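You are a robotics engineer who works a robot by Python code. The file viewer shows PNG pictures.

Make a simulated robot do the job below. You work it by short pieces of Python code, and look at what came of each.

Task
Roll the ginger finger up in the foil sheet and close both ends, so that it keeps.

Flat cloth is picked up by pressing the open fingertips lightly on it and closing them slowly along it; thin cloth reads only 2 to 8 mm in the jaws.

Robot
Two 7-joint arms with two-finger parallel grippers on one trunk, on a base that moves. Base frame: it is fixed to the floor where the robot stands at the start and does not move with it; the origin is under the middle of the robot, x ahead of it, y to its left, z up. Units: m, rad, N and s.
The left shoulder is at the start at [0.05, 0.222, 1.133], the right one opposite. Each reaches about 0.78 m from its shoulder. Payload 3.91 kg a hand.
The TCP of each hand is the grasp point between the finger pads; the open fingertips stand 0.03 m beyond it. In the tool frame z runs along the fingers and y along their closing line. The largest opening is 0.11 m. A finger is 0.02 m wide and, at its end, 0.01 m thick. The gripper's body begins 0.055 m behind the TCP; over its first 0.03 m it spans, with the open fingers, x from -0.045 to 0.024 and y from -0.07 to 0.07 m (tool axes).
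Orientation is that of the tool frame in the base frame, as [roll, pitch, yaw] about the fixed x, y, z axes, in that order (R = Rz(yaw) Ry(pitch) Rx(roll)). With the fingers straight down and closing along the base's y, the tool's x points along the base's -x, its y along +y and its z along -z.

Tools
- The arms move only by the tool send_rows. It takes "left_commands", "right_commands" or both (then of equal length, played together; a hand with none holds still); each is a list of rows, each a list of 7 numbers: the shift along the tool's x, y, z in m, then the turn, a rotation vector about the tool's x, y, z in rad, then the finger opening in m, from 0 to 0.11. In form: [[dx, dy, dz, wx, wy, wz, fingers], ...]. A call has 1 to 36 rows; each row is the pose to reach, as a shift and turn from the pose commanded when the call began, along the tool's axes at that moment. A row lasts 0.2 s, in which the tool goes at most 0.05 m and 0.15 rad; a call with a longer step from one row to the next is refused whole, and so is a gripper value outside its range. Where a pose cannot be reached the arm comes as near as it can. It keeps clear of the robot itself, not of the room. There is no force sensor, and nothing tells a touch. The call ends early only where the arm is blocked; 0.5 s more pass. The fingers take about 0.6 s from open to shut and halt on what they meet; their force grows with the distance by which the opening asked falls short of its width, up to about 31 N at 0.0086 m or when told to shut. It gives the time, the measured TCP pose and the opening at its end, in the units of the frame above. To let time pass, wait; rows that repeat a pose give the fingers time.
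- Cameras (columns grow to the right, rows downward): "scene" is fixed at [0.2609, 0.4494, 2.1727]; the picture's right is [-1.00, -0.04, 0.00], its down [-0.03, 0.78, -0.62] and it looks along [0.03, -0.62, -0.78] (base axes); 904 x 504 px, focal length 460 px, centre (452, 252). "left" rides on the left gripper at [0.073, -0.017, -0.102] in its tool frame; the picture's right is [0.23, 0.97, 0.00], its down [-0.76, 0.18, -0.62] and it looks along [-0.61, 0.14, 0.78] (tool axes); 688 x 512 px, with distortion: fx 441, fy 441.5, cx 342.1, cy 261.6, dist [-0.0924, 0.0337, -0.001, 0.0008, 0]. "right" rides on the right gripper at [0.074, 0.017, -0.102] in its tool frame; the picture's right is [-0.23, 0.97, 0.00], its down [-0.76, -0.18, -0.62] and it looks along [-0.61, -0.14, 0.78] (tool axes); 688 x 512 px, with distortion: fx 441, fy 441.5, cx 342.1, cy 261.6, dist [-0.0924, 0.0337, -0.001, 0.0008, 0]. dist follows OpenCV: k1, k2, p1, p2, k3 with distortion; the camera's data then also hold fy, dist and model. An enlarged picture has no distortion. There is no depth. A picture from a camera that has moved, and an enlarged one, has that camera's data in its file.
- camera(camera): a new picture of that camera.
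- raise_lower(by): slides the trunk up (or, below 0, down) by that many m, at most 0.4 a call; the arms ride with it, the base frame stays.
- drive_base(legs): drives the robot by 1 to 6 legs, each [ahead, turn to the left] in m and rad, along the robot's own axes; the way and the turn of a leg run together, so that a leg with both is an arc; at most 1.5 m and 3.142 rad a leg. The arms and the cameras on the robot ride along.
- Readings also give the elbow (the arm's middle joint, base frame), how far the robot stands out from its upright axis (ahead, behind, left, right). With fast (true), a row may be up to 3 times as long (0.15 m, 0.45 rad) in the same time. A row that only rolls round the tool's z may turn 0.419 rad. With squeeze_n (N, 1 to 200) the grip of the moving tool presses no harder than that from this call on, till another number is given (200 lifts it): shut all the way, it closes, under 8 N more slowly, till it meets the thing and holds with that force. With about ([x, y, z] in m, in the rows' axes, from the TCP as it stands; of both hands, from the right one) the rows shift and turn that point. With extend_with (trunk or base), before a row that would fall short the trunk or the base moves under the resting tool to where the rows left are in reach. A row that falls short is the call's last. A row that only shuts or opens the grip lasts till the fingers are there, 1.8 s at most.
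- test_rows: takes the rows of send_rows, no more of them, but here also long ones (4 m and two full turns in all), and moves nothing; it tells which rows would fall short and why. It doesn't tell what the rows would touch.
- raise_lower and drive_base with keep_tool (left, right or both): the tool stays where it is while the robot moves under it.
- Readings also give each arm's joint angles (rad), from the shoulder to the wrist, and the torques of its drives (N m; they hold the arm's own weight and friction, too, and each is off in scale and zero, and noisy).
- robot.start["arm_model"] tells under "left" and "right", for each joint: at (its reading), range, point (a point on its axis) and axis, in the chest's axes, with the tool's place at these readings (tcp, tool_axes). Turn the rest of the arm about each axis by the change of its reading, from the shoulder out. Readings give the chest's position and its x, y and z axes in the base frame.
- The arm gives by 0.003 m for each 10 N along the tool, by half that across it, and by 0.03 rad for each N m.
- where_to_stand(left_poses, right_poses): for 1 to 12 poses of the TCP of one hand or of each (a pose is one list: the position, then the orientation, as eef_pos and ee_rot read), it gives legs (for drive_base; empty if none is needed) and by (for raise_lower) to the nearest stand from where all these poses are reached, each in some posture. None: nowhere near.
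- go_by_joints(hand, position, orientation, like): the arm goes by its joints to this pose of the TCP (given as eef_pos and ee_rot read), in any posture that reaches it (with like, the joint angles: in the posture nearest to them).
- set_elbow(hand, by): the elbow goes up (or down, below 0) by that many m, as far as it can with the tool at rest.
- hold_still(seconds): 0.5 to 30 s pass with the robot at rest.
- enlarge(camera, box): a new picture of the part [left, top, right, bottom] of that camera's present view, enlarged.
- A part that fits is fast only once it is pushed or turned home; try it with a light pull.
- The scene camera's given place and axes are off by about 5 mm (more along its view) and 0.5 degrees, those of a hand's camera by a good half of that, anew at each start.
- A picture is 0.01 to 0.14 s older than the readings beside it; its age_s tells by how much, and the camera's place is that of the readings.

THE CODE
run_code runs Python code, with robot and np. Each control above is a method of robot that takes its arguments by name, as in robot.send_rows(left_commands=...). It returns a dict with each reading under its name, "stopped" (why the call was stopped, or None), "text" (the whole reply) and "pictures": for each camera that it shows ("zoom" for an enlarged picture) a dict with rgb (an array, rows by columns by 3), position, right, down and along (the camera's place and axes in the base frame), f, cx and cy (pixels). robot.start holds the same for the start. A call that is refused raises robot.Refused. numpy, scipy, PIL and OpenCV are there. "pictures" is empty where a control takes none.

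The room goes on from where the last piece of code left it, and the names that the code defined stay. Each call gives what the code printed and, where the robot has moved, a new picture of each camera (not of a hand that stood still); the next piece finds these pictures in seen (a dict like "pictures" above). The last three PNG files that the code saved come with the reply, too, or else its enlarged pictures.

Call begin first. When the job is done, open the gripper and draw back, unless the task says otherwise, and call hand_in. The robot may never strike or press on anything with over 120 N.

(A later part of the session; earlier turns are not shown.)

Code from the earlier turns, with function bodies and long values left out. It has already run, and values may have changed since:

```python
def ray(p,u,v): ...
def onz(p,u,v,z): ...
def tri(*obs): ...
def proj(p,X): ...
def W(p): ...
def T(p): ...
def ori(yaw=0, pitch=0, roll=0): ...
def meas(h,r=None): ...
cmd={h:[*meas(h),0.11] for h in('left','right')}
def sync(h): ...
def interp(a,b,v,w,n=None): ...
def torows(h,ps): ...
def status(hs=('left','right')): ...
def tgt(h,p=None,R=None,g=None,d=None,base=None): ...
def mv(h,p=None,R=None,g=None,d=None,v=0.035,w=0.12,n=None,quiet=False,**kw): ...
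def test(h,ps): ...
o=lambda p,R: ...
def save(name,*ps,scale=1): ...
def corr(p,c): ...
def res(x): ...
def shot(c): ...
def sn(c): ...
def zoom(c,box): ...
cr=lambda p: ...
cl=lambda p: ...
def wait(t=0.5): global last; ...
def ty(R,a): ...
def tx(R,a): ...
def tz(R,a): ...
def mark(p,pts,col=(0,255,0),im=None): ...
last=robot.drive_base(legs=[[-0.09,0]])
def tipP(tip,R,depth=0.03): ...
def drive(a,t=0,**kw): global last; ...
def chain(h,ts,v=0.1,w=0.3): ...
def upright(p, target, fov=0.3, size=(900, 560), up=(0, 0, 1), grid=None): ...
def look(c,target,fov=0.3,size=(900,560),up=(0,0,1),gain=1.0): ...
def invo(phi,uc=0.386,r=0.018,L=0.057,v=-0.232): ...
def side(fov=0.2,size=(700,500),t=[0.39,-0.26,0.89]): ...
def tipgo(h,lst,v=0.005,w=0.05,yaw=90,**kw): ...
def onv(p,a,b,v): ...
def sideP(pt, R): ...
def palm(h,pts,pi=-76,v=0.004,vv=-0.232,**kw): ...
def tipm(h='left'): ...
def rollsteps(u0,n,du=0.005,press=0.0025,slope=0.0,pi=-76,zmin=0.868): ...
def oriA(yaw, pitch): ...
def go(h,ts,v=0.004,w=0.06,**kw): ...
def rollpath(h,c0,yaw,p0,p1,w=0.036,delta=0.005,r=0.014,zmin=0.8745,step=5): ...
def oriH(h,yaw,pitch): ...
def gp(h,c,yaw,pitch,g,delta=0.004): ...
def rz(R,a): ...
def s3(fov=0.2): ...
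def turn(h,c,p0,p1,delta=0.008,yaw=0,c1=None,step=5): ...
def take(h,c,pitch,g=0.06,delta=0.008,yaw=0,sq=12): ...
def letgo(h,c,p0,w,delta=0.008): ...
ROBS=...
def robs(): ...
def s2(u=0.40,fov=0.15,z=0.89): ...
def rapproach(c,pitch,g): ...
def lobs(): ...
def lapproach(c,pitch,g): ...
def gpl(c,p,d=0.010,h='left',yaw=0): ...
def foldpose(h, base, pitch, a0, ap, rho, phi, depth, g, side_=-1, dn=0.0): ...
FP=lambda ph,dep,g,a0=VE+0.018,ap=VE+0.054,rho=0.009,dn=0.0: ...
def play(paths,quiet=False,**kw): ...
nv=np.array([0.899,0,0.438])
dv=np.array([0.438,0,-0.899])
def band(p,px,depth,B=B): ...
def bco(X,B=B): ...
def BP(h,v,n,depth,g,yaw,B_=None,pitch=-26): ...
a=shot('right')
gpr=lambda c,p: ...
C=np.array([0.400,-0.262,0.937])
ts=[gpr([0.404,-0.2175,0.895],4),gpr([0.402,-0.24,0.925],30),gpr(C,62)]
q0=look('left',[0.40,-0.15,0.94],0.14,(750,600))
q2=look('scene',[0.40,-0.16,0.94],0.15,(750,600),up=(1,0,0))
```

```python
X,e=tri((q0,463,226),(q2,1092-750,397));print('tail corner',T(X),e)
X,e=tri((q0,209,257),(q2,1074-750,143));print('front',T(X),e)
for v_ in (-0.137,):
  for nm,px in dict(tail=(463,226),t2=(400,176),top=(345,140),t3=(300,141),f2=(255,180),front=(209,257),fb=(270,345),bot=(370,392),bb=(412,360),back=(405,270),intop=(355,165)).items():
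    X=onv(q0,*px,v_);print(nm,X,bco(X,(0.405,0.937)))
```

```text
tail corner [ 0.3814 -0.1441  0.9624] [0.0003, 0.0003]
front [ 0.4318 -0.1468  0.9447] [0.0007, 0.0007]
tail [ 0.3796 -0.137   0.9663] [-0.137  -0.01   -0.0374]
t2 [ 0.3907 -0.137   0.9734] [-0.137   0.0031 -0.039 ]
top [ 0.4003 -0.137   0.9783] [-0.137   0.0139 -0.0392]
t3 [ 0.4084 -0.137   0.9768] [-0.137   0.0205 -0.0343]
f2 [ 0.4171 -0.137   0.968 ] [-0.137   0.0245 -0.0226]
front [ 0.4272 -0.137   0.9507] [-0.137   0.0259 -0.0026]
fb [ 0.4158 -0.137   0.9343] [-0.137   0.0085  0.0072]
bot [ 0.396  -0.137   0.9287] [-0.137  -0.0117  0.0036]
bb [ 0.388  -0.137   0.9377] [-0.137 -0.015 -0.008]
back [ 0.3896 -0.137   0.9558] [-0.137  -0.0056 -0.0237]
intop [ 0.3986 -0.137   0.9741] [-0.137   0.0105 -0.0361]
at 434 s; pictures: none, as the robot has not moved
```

```python
BL=(0.4065,0.948);VL=-0.142
FL=lambda ph,dep,g,a0=VL-0.018,ap=VL-0.054,rho=0.009,dn=0.0:foldpose('left',BL,-26,a0,ap,rho,ph,dep,g,dn=dn)
go('left',[tgt('left',[0.35,-0.05,1.02],rz(ori(90,0,-65),12),0.05),tgt('left',[0.40,-0.06,1.05],ori(90,0,-20),0.05),tgt('left',[0.41,-0.07,1.06],ori(30,-5,0),0.05)],v=0.025,w=0.14)
ts=[tgt('left',[0.41,-0.09,1.05],ori(-40,-15,0),0.05),FL(0,-0.05,0.046,a0=VL+0.02,dn=0.008),FL(0,-0.046,0.046,dn=0.008)]
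ts2=[FL(0,0.034,0.046)]+[FL(ph,0.034,0.0) for ph in range(20,161,20)]
print([len(chain('left',(ts+ts2)[:i+1],0.2,0.4)) for i in range(len(ts+ts2))])
test('left',chain('left',ts+ts2,0.2,0.4))
for t in ts2[::2]: print(T(t[0]+0.03*t[1][:,2]),T(t[1][:,0]))
```

```text
left T [ 0.4106 -0.0718  1.0607] err [ 0.0006 -0.0018  0.0007] rot err [ 0.001  0.    -0.005] w 0.0497 q [2.014, 0.796, -1.829, 2.14, -1.363, 1.442, -1.318]
[4, 7, 8, 9, 10, 11, 12, 13, 14, 15, 16, 17]
every row is in reach
[ 0.4214 -0.16    0.9174] [-0.  1. -0.]
[ 0.4023 -0.1675  0.9081] [-0.5777  0.766  -0.2818]
[ 0.394  -0.1831  0.9041] [-0.8851  0.1736 -0.4317]
[ 0.3959 -0.1968  0.905 ] [-0.7784 -0.5    -0.3796]
[ 0.4024 -0.2031  0.9082] [-0.3074 -0.9397 -0.1499]
at 438 s; pictures: scene, left
```

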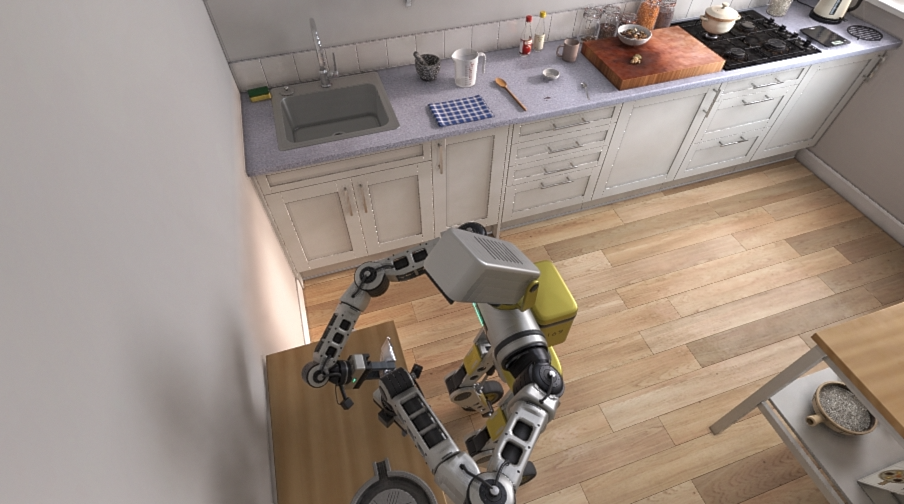

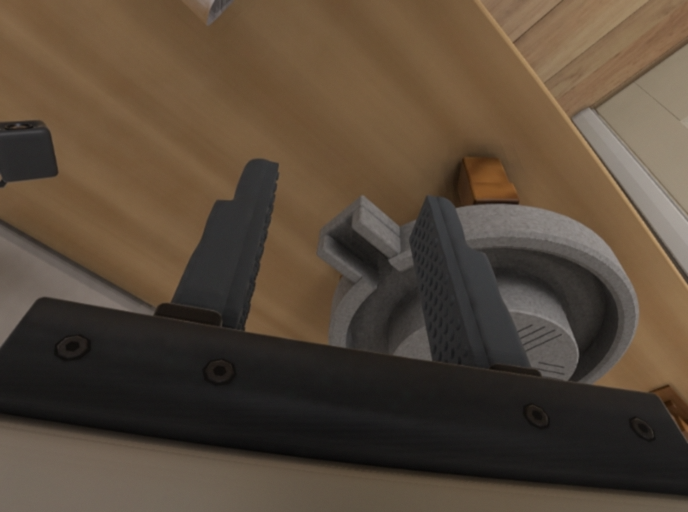

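```python
go('left',ts,v=0.02,w=0.14)
a=shot('left')
B3=np.array([BL[0],VL,BL[1]])
save('a',mark(a,[B3,B3-0.028*dv,B3+0.023*dv,B3+0.02*nv,B3-0.02*nv,B3-0.017*nv-0.0245*dv]))
```

```text
left T [ 0.383  -0.1625  1.0207] err [ 0.0026 -0.0025  0.0009] rot err [ 0.001 -0.003 -0.001] w 0.047 q [1.974, 0.429, -1.873, 2.353, -1.836, 1.381, -2.754]
at 442 s; pictures: scene, left, a.png
```

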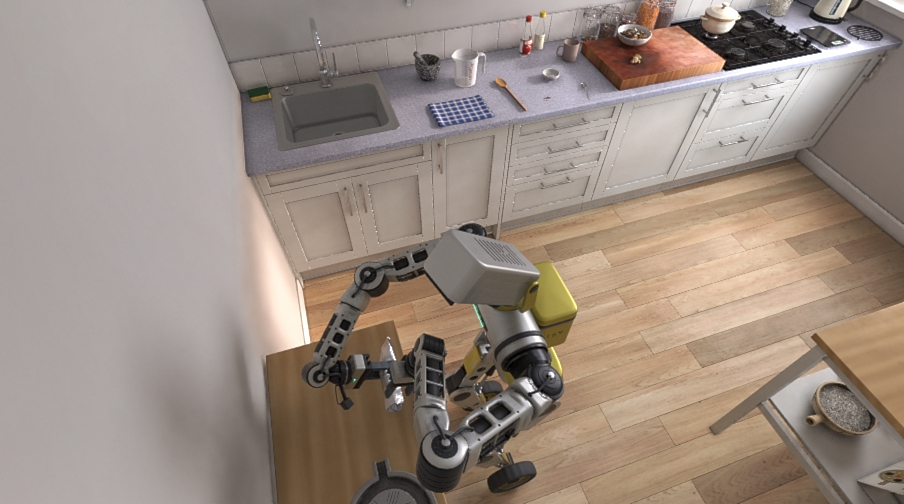

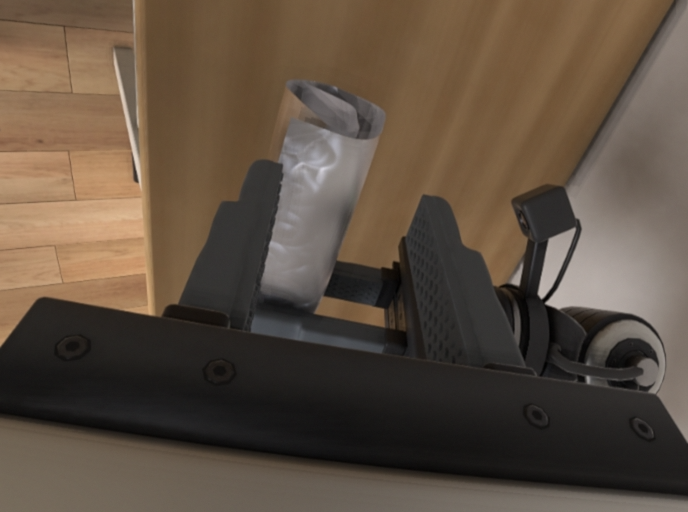

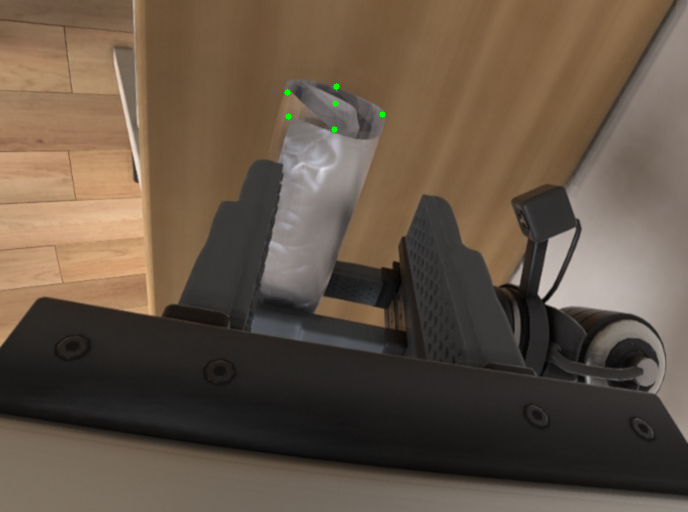

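```python
go('left',[FL(0,-0.03,0.046,dn=0.0105),FL(0,-0.013,0.046,dn=0.010)],v=0.004)
a=shot('left')
go('left',[FL(0,-0.002,0.046,dn=0.002),FL(0,0.015,0.048,dn=-0.001),FL(0,0.033,0.046,dn=-0.001)],v=0.005)
b=shot('left')
play({'left':interp(cmd['left'],FL(0,0.035,0.026,dn=-0.001),1,1,n=7)},squeeze_n=15)
save('a',a,b)
```

```text
left T [ 0.3966 -0.1609  0.9915] err [-0.0001 -0.0009  0.0005] rot err [ 0.001 -0.003 -0.001] w 0.047 q [1.908, 0.424, -1.943, 2.307, -1.944, 1.342, -2.763]
left T [ 0.4089 -0.1604  0.9431] err [ 0.0019 -0.0004 -0.0018] rot err [ 0.002 -0.003 -0.003] w 0.0459 q [1.801, 0.396, -2.039, 2.246, -2.098, 1.295, -2.737]
left T [ 0.4093 -0.159   0.9429] err [ 0.0015  0.001  -0.0002] rot err [ 0.002 -0.003 -0.003] w 0.0248 q [1.799, 0.396, -2.04, 2.244, -2.101, 1.295, -2.735]
at 449 s; pictures: scene, left, a.png
```

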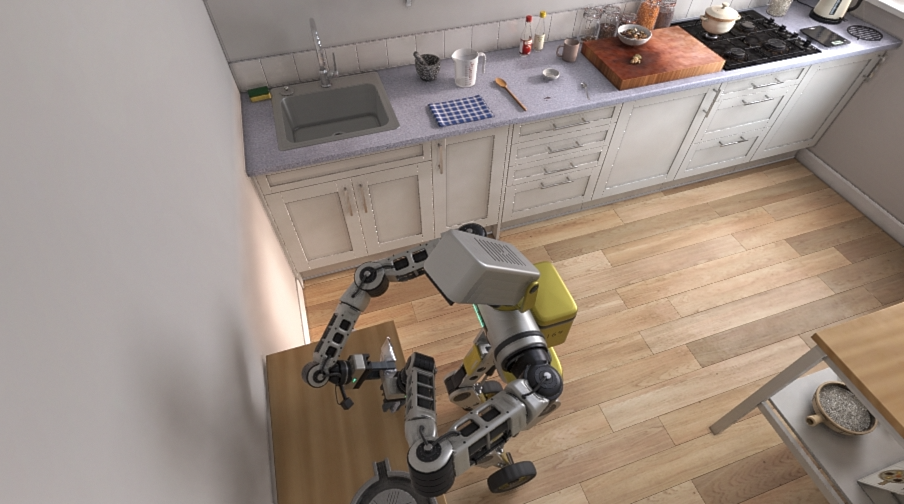

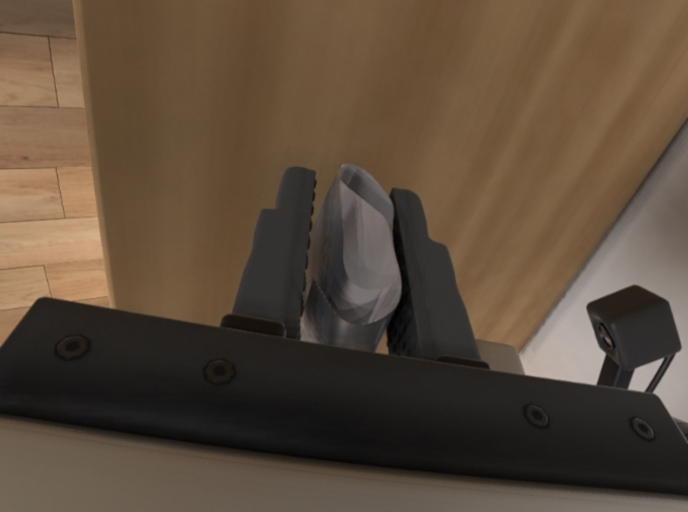

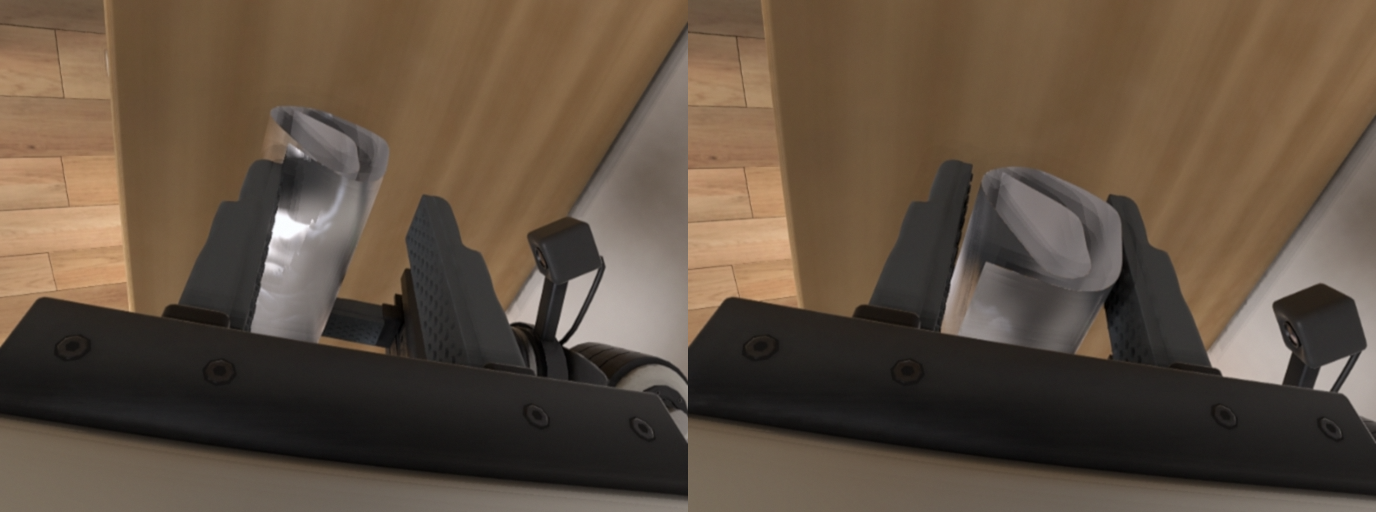

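```python
mv('left',g=0.006,n=7,quiet=True)
mv('left',g=0.0,n=1,quiet=True)
mv('left',n=3)
a=shot('left')
mv('left',g=0.036,n=6,quiet=True)
b=shot('left')
go('left',[FL(0,0.036,0.036,a0=VL-0.039,dn=-0.002)],v=0.005,quiet=True)
mv('left',g=0.008,n=8,quiet=True)
mv('left',g=0.0,n=1,quiet=True)
mv('left',n=3)
c=shot('left')
mv('left',g=0.028,n=5,quiet=True)
go('left',[FL(0,0.036,0.028,dn=-0.001)],v=0.005,quiet=True)
save('a',a['rgb'][60:400,150:550],b['rgb'][60:400,150:550],c['rgb'][60:400,150:550],scale=1.3)
```

```text
left T [ 0.4089 -0.1601  0.9433] err [ 0.0011 -0.0001  0.0002] rot err [ 0.002 -0.003 -0.003] w 0.002 q [1.798, 0.396, -2.042, 2.243, -2.105, 1.293, -2.735]
left T [ 0.4084 -0.1813  0.9407] err [ 0.0011 -0.0003 -0.001 ] rot err [ 0.002 -0.005 -0.004] w 0.0019 q [1.778, 0.319, -2.018, 2.196, -2.086, 1.311, -2.71]
at 468 s; pictures: scene, left, a.png
```

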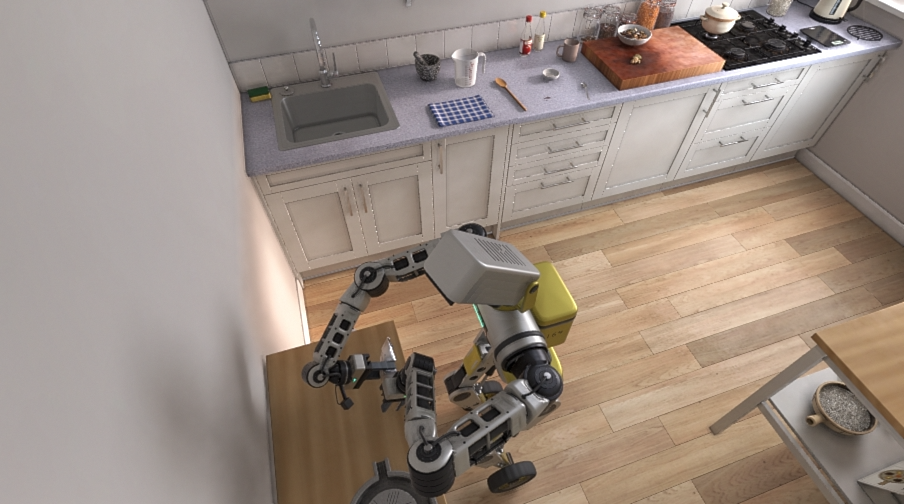

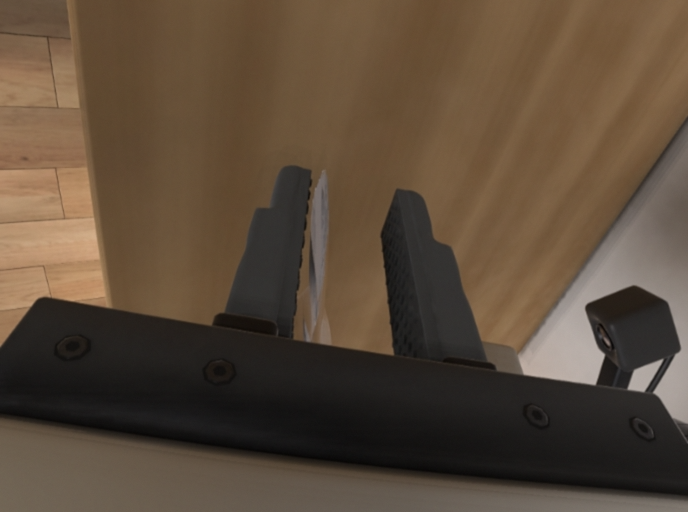

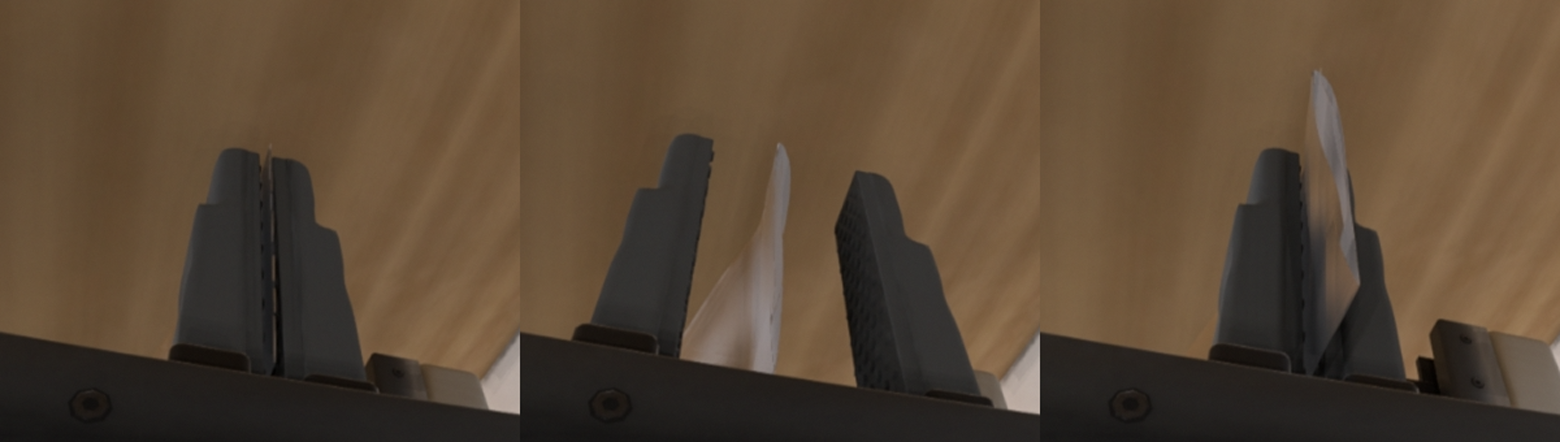

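```python
play({'left':interp(cmd['left'],FL(0,0.035,0.008,dn=-0.004),1,1,n=6)},quiet=True)
mv('left',g=0.0,n=1,quiet=True,squeeze_n=10)
mv('left',n=2,quiet=True)
go('left',[FL(ph,0.035,0.0,dn=-0.004) for ph in range(5,91,5)],v=0.004,w=0.09)
a=shot('left');a2=shot('right')
go('left',[FL(ph,0.035,0.0,dn=-0.004) for ph in range(95,131,5)],v=0.004,w=0.09)
b=shot('left')
save('a',a,a2,b)
```

```text
left T [ 0.3793 -0.1862  0.9285] err [0.002  0.0008 0.0003] rot err [0.002 0.001 0.001] w 0.0022 q [1.44, 0.367, -1.78, 2.253, -2.253, 1.613, -1.204]
left T [ 0.3816 -0.1999  0.9284] err [ 0.0005 -0.0008 -0.0016] rot err [-0.002 -0.    -0.003] w 0.0022 q [1.292, 0.342, -1.644, 2.213, -2.318, 1.726, -0.602]
at 477 s; pictures: scene, left
```

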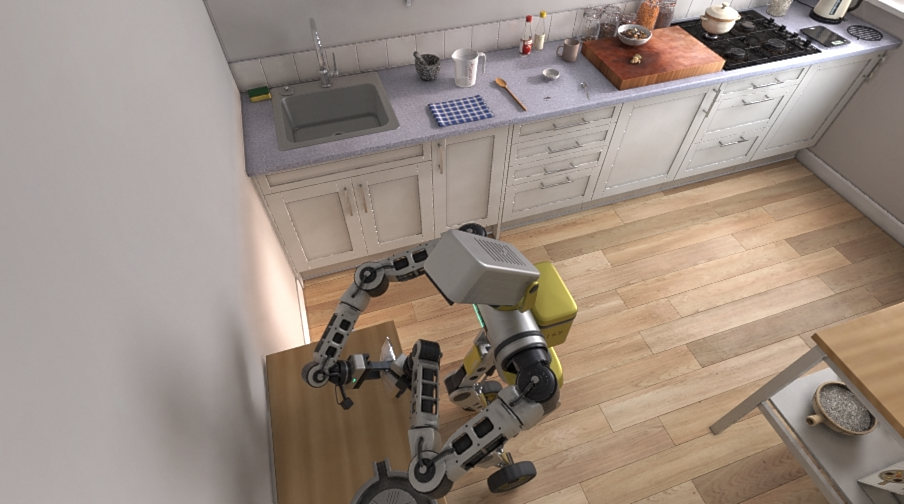

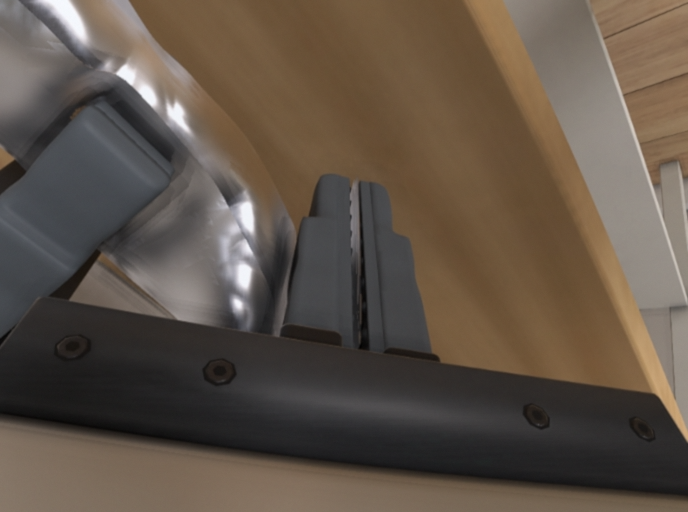

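```python
go('left',[FL(ph,0.035,0.0,dn=-0.004) for ph in range(135,156,5)],v=0.004,w=0.09)
print(last['left_joint torques'],last['right_width'])
b=shot('left')
play({'left':interp(cmd['left'],FL(155,0.035,0.012,dn=-0.0095),1,1,n=4)},quiet=True)
go('left',[FL(155,-0.052,0.012,dn=-0.0095)],v=0.006)
go('left',[BP('left',-0.188,-0.012,-0.052,0.056,90,BL)],v=0.01,w=0.1)
mv('left',n=2,quiet=True)
a=look('left',[0.39,-0.20,0.96],0.13,(700,512),up=(0,1,0))
save('a',b,a)
```

```text
left T [ 0.3857 -0.2018  0.9314] err [ 0.0005  0.0009 -0.0007] rot err [ 0.002 -0.     0.003] w 0.0022 q [1.251, 0.333, -1.6, 2.192, -2.335, 1.756, -0.204]
[15.64, 1.31, 5.15, 0.95, -0.91, 0.28, 0.07] 0.0343
left T [ 0.3436 -0.2035  1.0084] err [ 0.0014 -0.0008  0.0005] rot err [ 0.002 -0.     0.002] w 0.0122 q [1.616, 0.257, -1.625, 2.34, -1.965, 1.738, 0.063]
left T [ 0.3615 -0.187   1.0171] err [0.0018 0.001  0.0007] rot err [ 0.     0.002 -0.   ] w 0.0565 q [1.621, 0.351, -1.567, 2.339, -1.936, 1.735, 0.394]
at 485 s; pictures: scene, left, a.png
```

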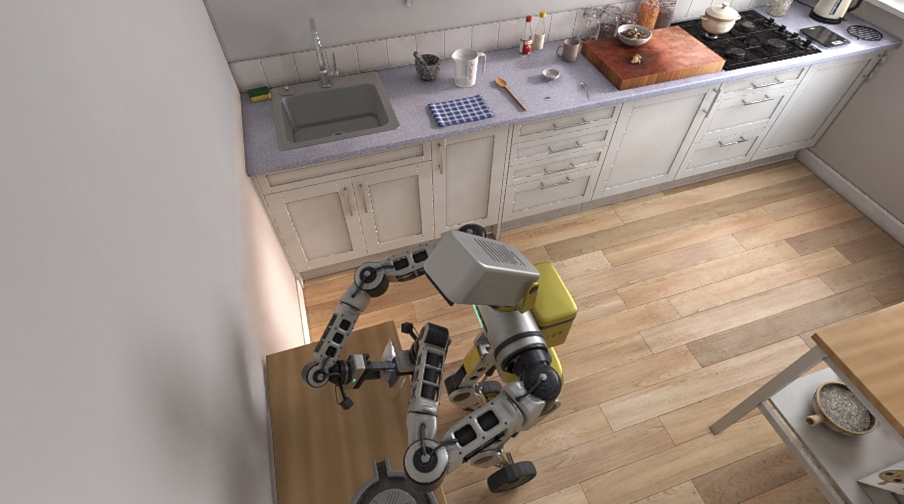

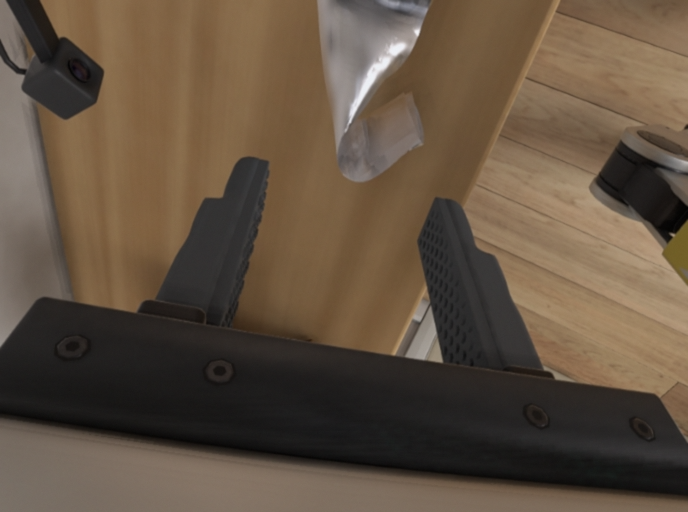

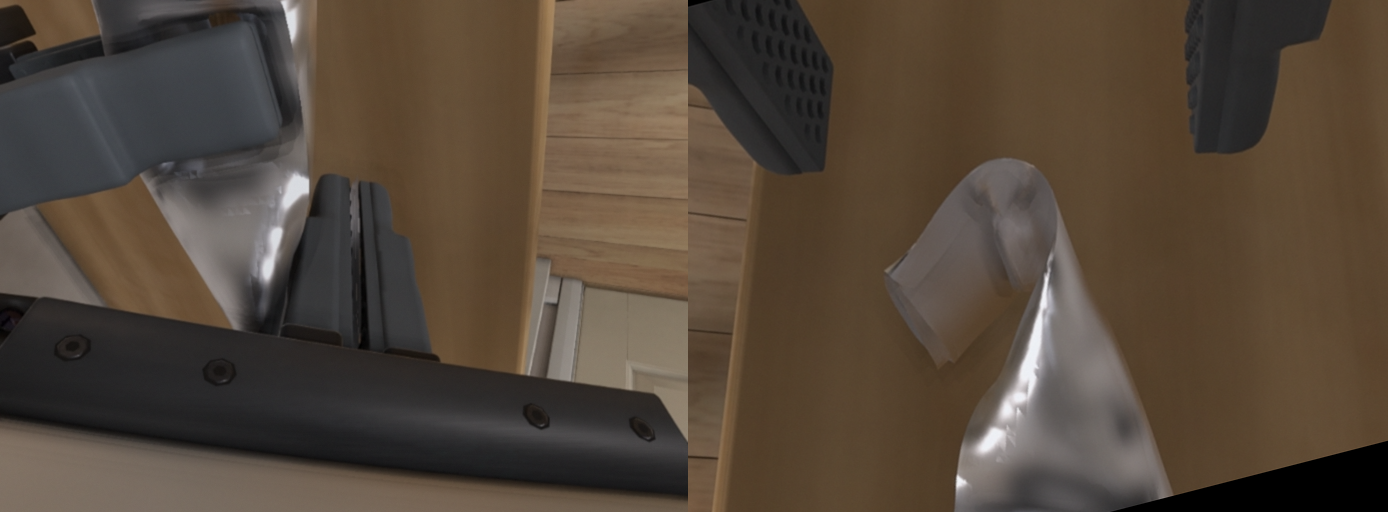

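```python
for px in [(886,270),(965,178),(1008,158),(1050,185),(1057,230),(1030,350)]: print(px,band(a,(px[0]-688,px[1]),-0.037,BL))
tipv=band(a,(1008-688,158),-0.037,BL)
vc=tipv[0]-0.0065
go('left',[BP('left',vc+0.002,-0.014,-0.045,0.056,90,BL),BP('left',vc+0.002,-0.014,0.035,0.056,90,BL)],v=0.007)
```

```text
(886, 270) [-0.2089 -0.033  -0.037 ]
(965, 178) [-0.1926 -0.0201 -0.037 ]
(1008, 158) [-0.1891 -0.0127 -0.037 ]
(1050, 185) [-0.1947 -0.0054 -0.037 ]
(1057, 230) [-0.203  -0.0043 -0.037 ]
(1030, 350) [-0.2234 -0.0087 -0.037 ]
left T [ 0.3959 -0.194   0.9385] err [-0.0002 -0.0004  0.0011] rot err [ 0.003  0.001 -0.002] w 0.0565 q [1.485, 0.354, -1.758, 2.194, -2.194, 1.583, 0.318]
at 488 s; pictures: scene, left
```

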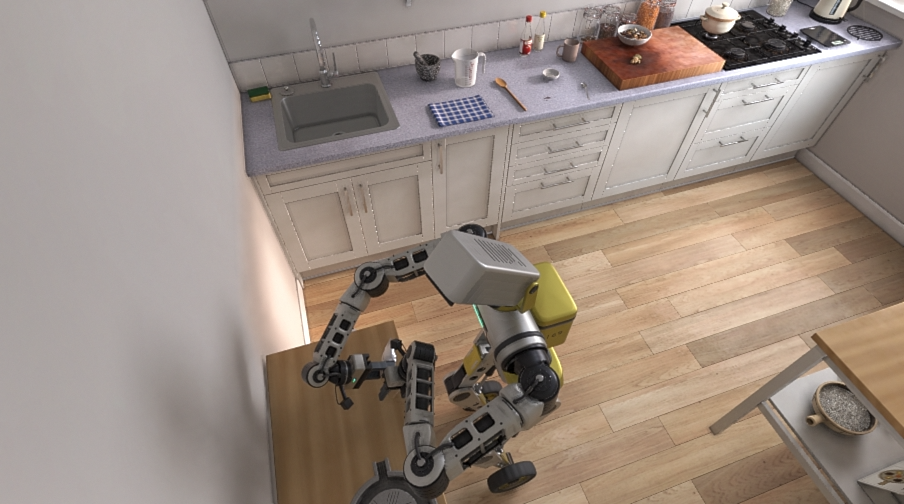

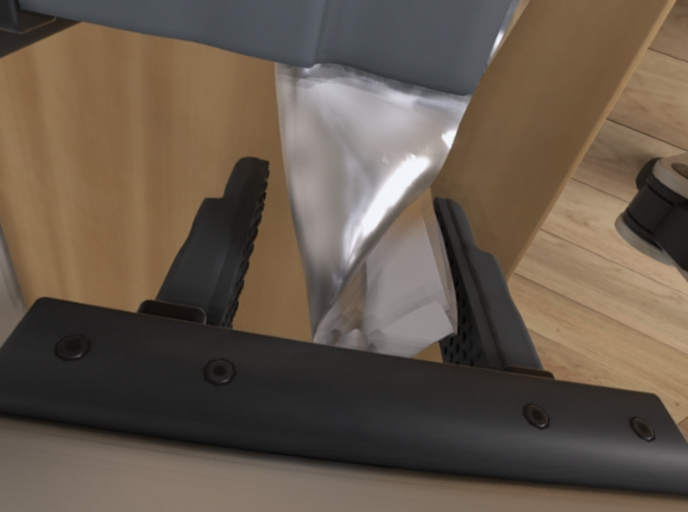

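```python
play({'left':interp(cmd['left'],BP('left',-0.193,-0.009,0.035,0.012,90,BL),1,1,n=12)},quiet=True,squeeze_n=15)
mv('left',g=0.0,n=1,quiet=True)
mv('left',n=4)
b=shot('left')
mv('left',g=0.04,n=6,quiet=True)
go('left',[BP('left',-0.186,-0.011,-0.052,0.045,90,BL)],v=0.008)
c=look('left',[0.39,-0.20,0.96],0.12,(600,512),up=(0,1,0))
save('a',b,c)
```

```text
left T [ 0.4024 -0.1938  0.9399] err [ 0.0018 -0.0008  0.0003] rot err [-0.    -0.001 -0.002] w 0.0022 q [1.489, 0.363, -1.754, 2.183, -2.192, 1.574, 0.3]
left T [ 0.3635 -0.1883  1.0169] err [ 0.0028 -0.0023  0.    ] rot err [-0.003 -0.003 -0.002] w 0.0448 q [1.614, 0.356, -1.566, 2.34, -1.948, 1.735, 0.384]
at 498 s; pictures: scene, left, a.png
```

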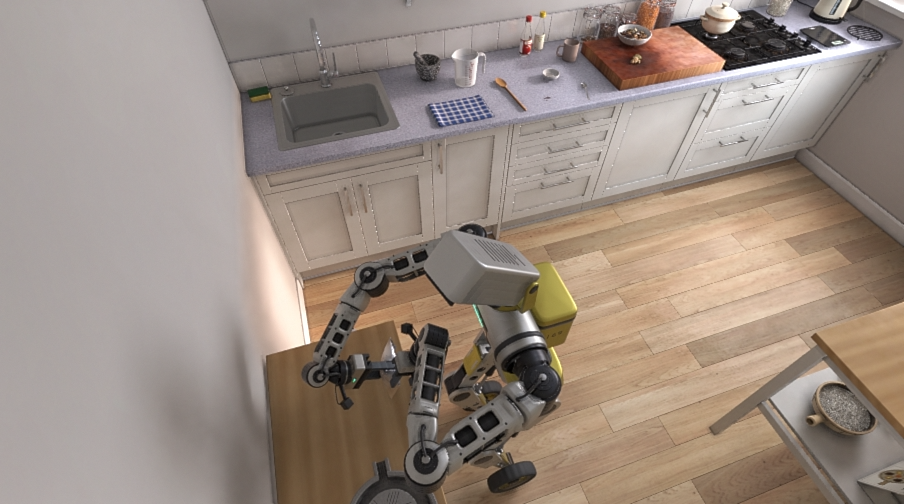

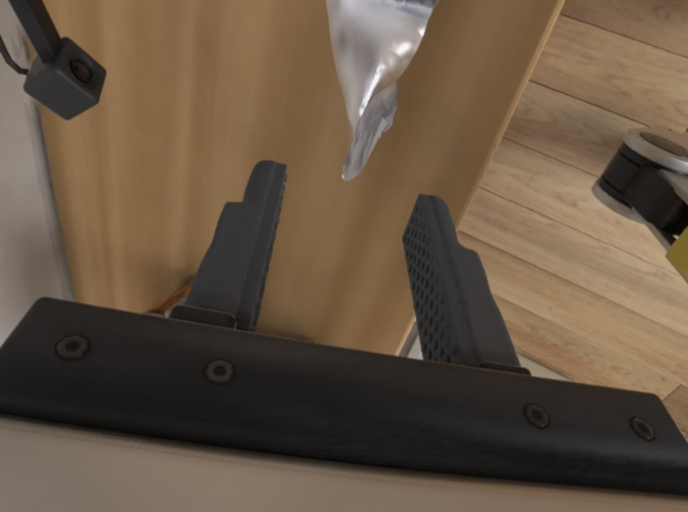

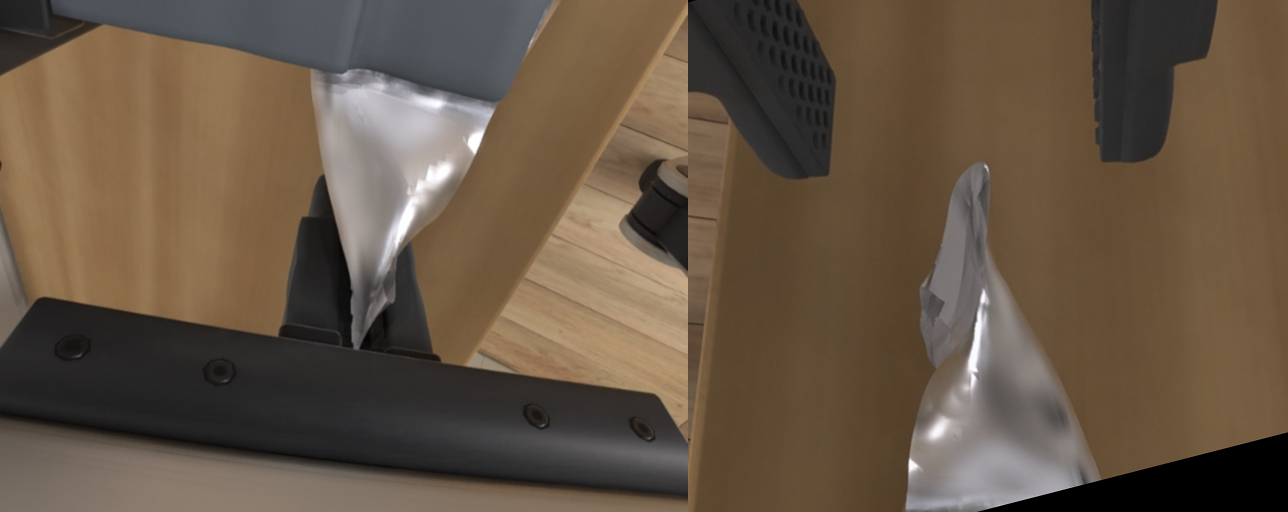

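```python
ts=[tgt('left',[0.37,-0.10,1.04],ori(90,-12,-10),0.11),tgt('left',[0.35,-0.05,1.02],rz(ori(90,0,-45),10),0.11),tgt('left',[0.31,-0.06,0.98],rz(ori(90,0,-80),28),0.11),tgt('left',[0.295,-0.10,0.955],rz(ori(90,0,-95),40),0.11)]
print([len(chain('left',ts[:i+1])) for i in range(len(ts))])
test('left',chain('left',ts))
test('right',chain('right',[gpr([0.40,-0.262,0.99],60)],0.02))
```

```text
[2, 5, 8, 10]
left hand would fall short: row 9, 10 (row 9: joint 3, 7 at its end (1 is at the shoulder); short by 0.02 m and 0.14 rad; another posture of the arm reaches the last pose; with extend_with the robot looks for a place from which the rows are in reach)
every row is in reach
at 498 s; pictures: scene
```

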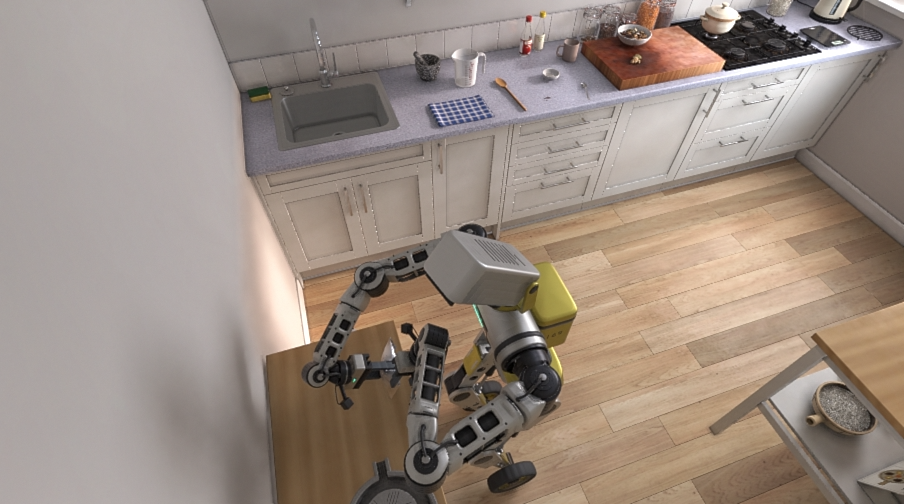

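```python
go('left',ts[:2]+[tgt('left',[0.32,-0.045,0.975],rz(ori(90,0,-85),19),0.11)],v=0.025,w=0.12)
t=gp('right',[0.41,-0.262,0.945],-50,80,0.0,0.010)
path=chain('right',[gp('right',[0.405,-0.262,0.95],-25,66,0.0,0.010),t],0.01,0.08)
test('right',path)
play({'right':path})
q0=look('left',[0.41,-0.27,0.945],0.24,(1100,600))
save('a',q0)
```

```text
left T [ 0.3216 -0.0449  0.9746] err [ 0.0016  0.0001 -0.0004] rot err [ 0.003 -0.002 -0.002] w 0.1102 q [1.009, 1.599, -1.847, 2.274, 0.312, 0.621, -2.628]
every row is in reach
right T [ 0.4219 -0.277   0.9485] err [-0.0008  0.0001  0.    ] rot err [0.001 0.002 0.002] w 0.0343 q [1.218, 0.572, -1.672, 1.276, -0.356, 1.463, -0.346]
at 505 s; pictures: scene, right, left, a.png
```

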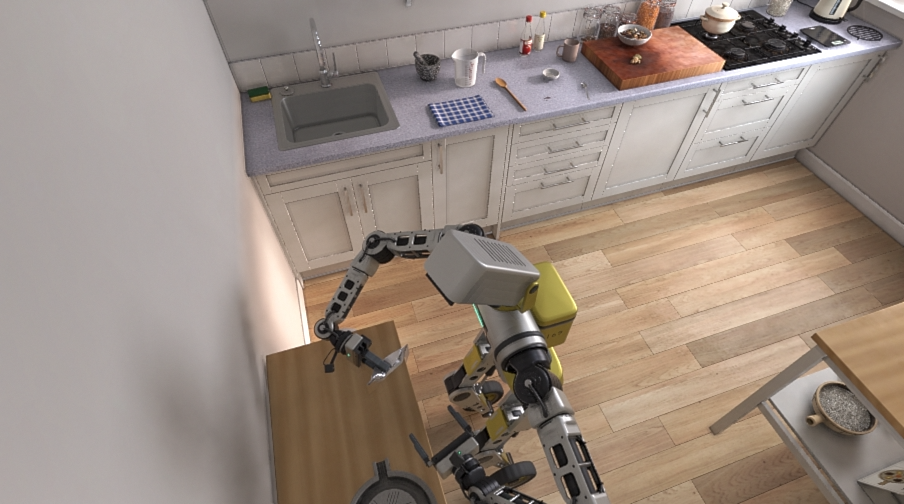

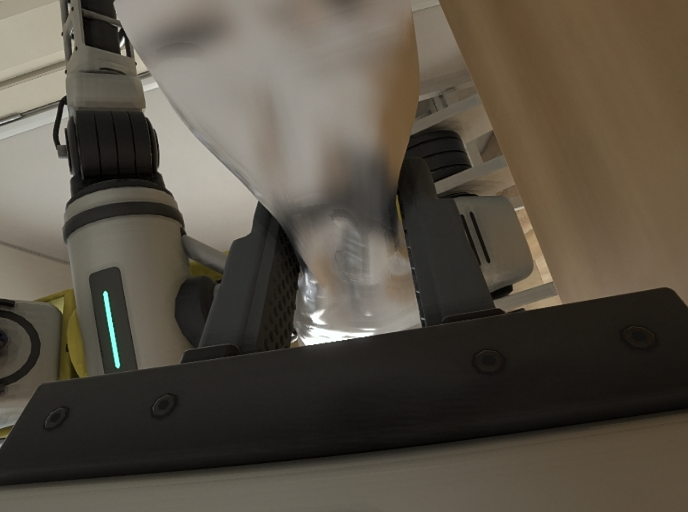

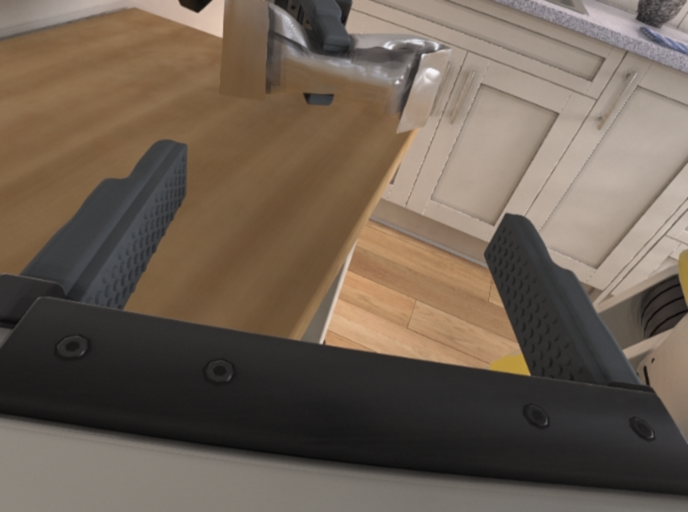

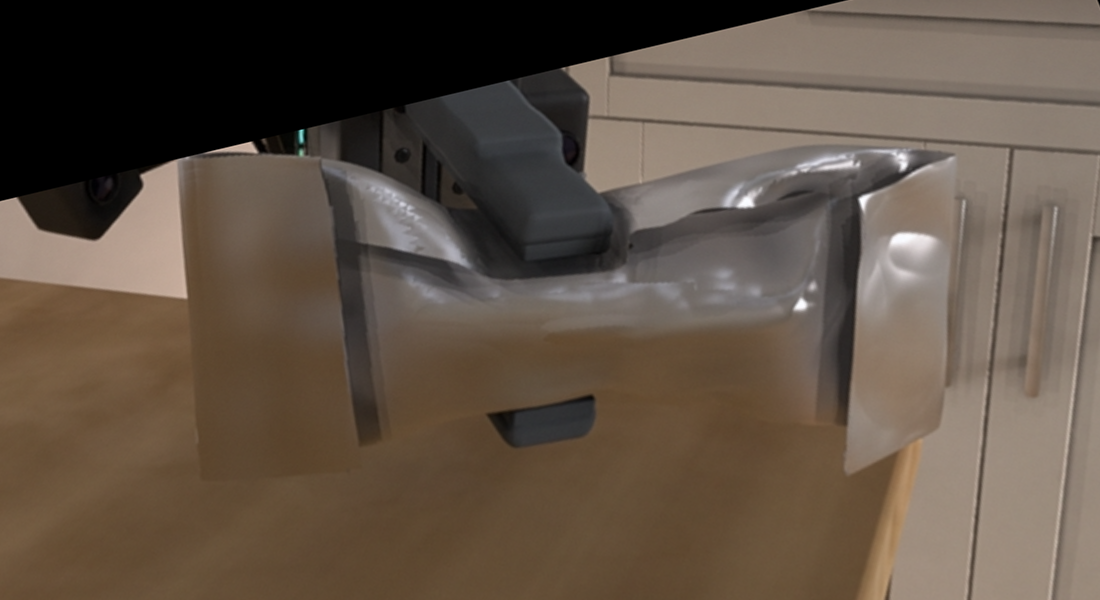

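```python
path=chain('right',[gp('right',[0.42,-0.255,0.95],-25,50,0.0,0.010),gp('right',[0.46,-0.235,0.93],0,15,0.0,0.010),gp('right',[0.485,-0.225,0.90],0,2,0.0,0.010)],0.01,0.09)
test('right',path)
play({'right':path})
mv('left',p=[0.36,-0.05,0.97],R=rz(ori(90,0,-80),30),v=0.015)
go('right',[gp('right',[0.485,-0.225,0.8785],0,2,0.0,0.010)],v=0.003)
print(last['right_joint torques'])
q0=look('left',[0.485,-0.22,0.88],0.2,(750,520))
mv('right',g=0.036,n=1,quiet=True)
mv('right',g=0.07,n=7,quiet=True)
mv('right',d=[0,0,0.06],v=0.008)
q1=look('left',[0.485,-0.22,0.88],0.2,(750,520))
save('a',q0,q1)
```

```text
every row is in reach
right T [ 0.4848 -0.2255  0.922 ] err [-0.0009 -0.0005  0.002 ] rot err [-0.001 -0.002  0.003] w 0.035 q [1.703, 0.166, -1.963, 1.47, -1.36, 1.23, -0.346]
left T [ 0.3615 -0.0507  0.9693] err [ 0.0015 -0.0007 -0.0007] rot err [-0.004  0.001 -0.003] w 0.1102 q [1.03, 1.555, -1.815, 2.327, 0.686, 0.374, -2.896]
right T [ 0.4849 -0.2252  0.8989] err [-0.0008 -0.0002  0.0004] rot err [-0.001 -0.002  0.003] w 0.035 q [1.663, 0.155, -1.986, 1.454, -1.389, 1.197, -0.342]
[13.23, 0.29, 4.02, -1.02, 0.0, -0.23, 0.15]
right T [ 0.4851 -0.2247  0.9592] err [-0.0006  0.0003  0.0007] rot err [-0.003 -0.002  0.005] w 0.0703 q [1.758, 0.18, -1.922, 1.491, -1.321, 1.288, -0.346]
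at 518 s; pictures: scene, right, left, a.png
```

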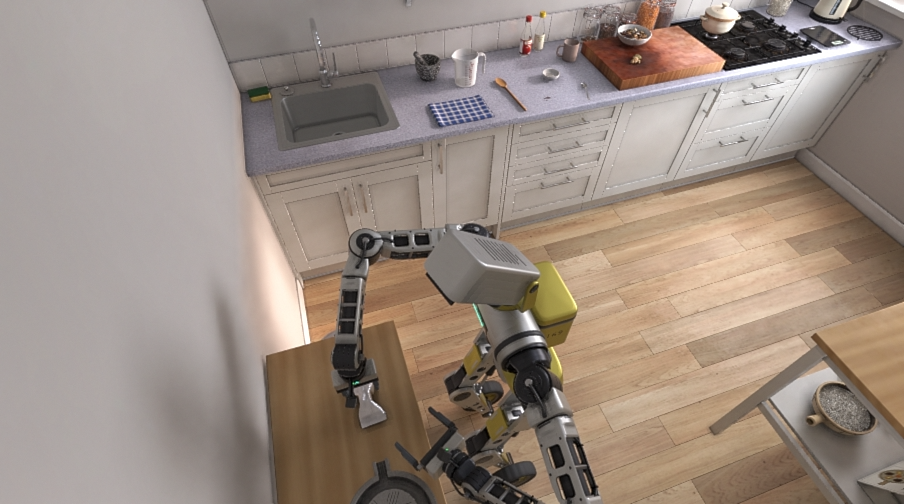

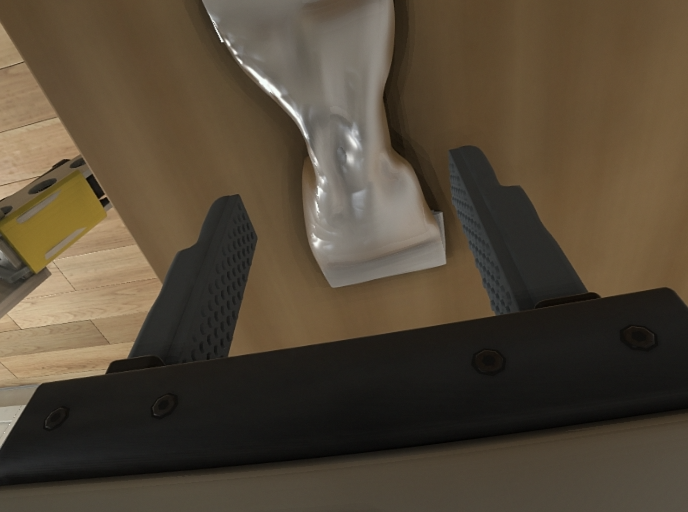

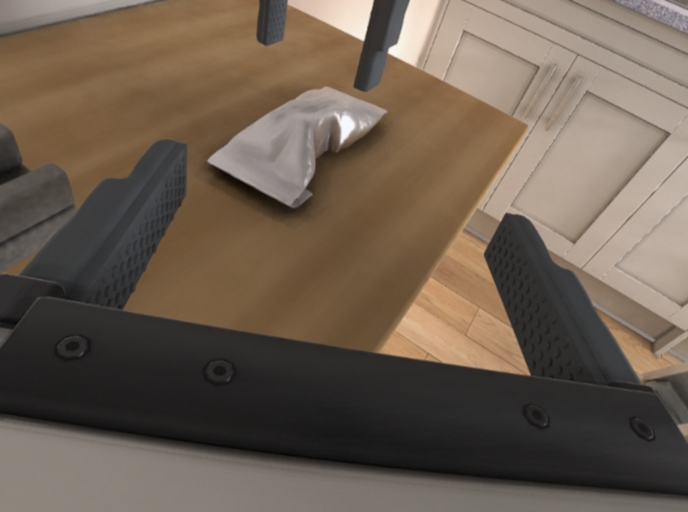

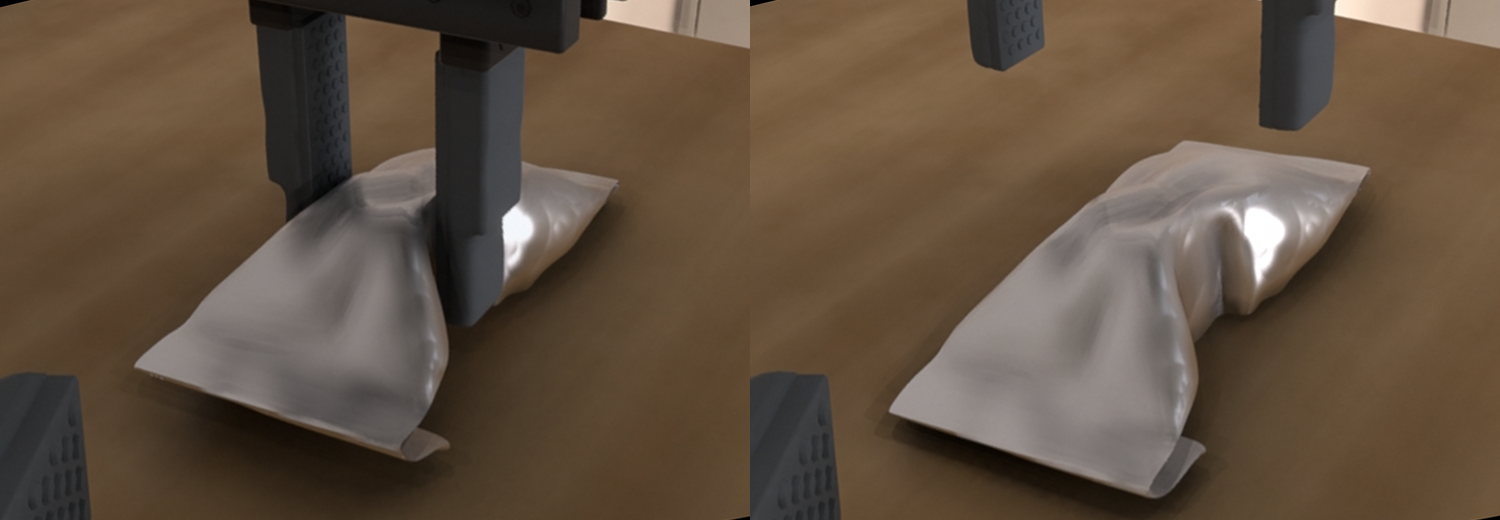

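```python
go('left',[tgt('left',[0.32,-0.06,0.99],rz(ori(90,0,-78),25),0.11),tgt('left',[0.31,-0.03,1.08],rz(ori(90,0,-60),15),0.11)],v=0.02,w=0.1)
go('right',[tgt('right',[0.47,-0.27,1.02],ori(-90,0,5),0.11),tgt('right',[0.44,-0.40,1.02],ori(-90,0,25),0.11),tgt('right',[0.42,-0.51,0.98],ori(-90,0,65),0.11),tgt('right',[0.41,-0.51,0.89],rz(ori(-90,0,98),-12),0.11)],v=0.025,w=0.12)
wait(5)
q0=look('right',[0.485,-0.25,0.88],0.17,(750,520))
q2=look('scene',[0.485,-0.2,0.88],0.3,(750,520),up=(1,0,0))
save('a',q0,q2)
go('right',[tgt('right',[0.41,-0.53,1.0],ori(-90,0,65),0.11),tgt('right',[0.38,-0.50,1.10],ori(-90,0,30),0.11)],v=0.025,w=0.12)
wait(1)
```

```text
STOPPED None ['left hand out of reach, approached as far as the arm can: row 6 (row 6: joint 4 at its end (1 is at the shoulder); short by 0.019 m and 0.07 rad)']
left T [ 0.3178 -0.0469  1.0234] err [ 0.0078 -0.0169 -0.0566] rot err [-0.176 -0.063  0.097] w 0.1102 q [0.824, 1.798, -1.353, 2.513, -0.185, 0.375, -1.881]
Traceback (most recent call last):
  File "code97", line 2, in <module>
    go('left',[tgt('left',[0.32,-0.06,0.99],rz(ori(90,0,-78),25),0.11),tgt('left',[0.31,-0.03,1.08],rz(ori(90,0,-60),15),0.11)],v=0.02,w=0.1)
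    ~~^^^^^^^^^^^^^^^^^^^^^^^^^^^^^^^^^^^^^^^^^^^^^^^^^^^^^^^^^^^^^^^^^^^^^^^^^^^^^^^^^^^^^^^^^^^^^^^^^^^^^^^^^^^^^^^^^^^^^^^^^^^^^^^^^^^^^^^
  File "code40", line 2, in go
    def go(h,ts,v=0.004,w=0.06,**kw): return play({h:chain(h,ts,v,w)},**kw)
                                             ~~~~^^^^^^^^^^^^^^^^^^^^^^^^^^
  File "code70", line 10, in play
    r=_play({h:p[i:j] for h,p in paths.items()},quiet or j<n,**kw);i=j
  File "code39", line 15, in play
    raise RuntimeError('stopped')
RuntimeError: stopped
at 519 s; pictures: scene, left
```

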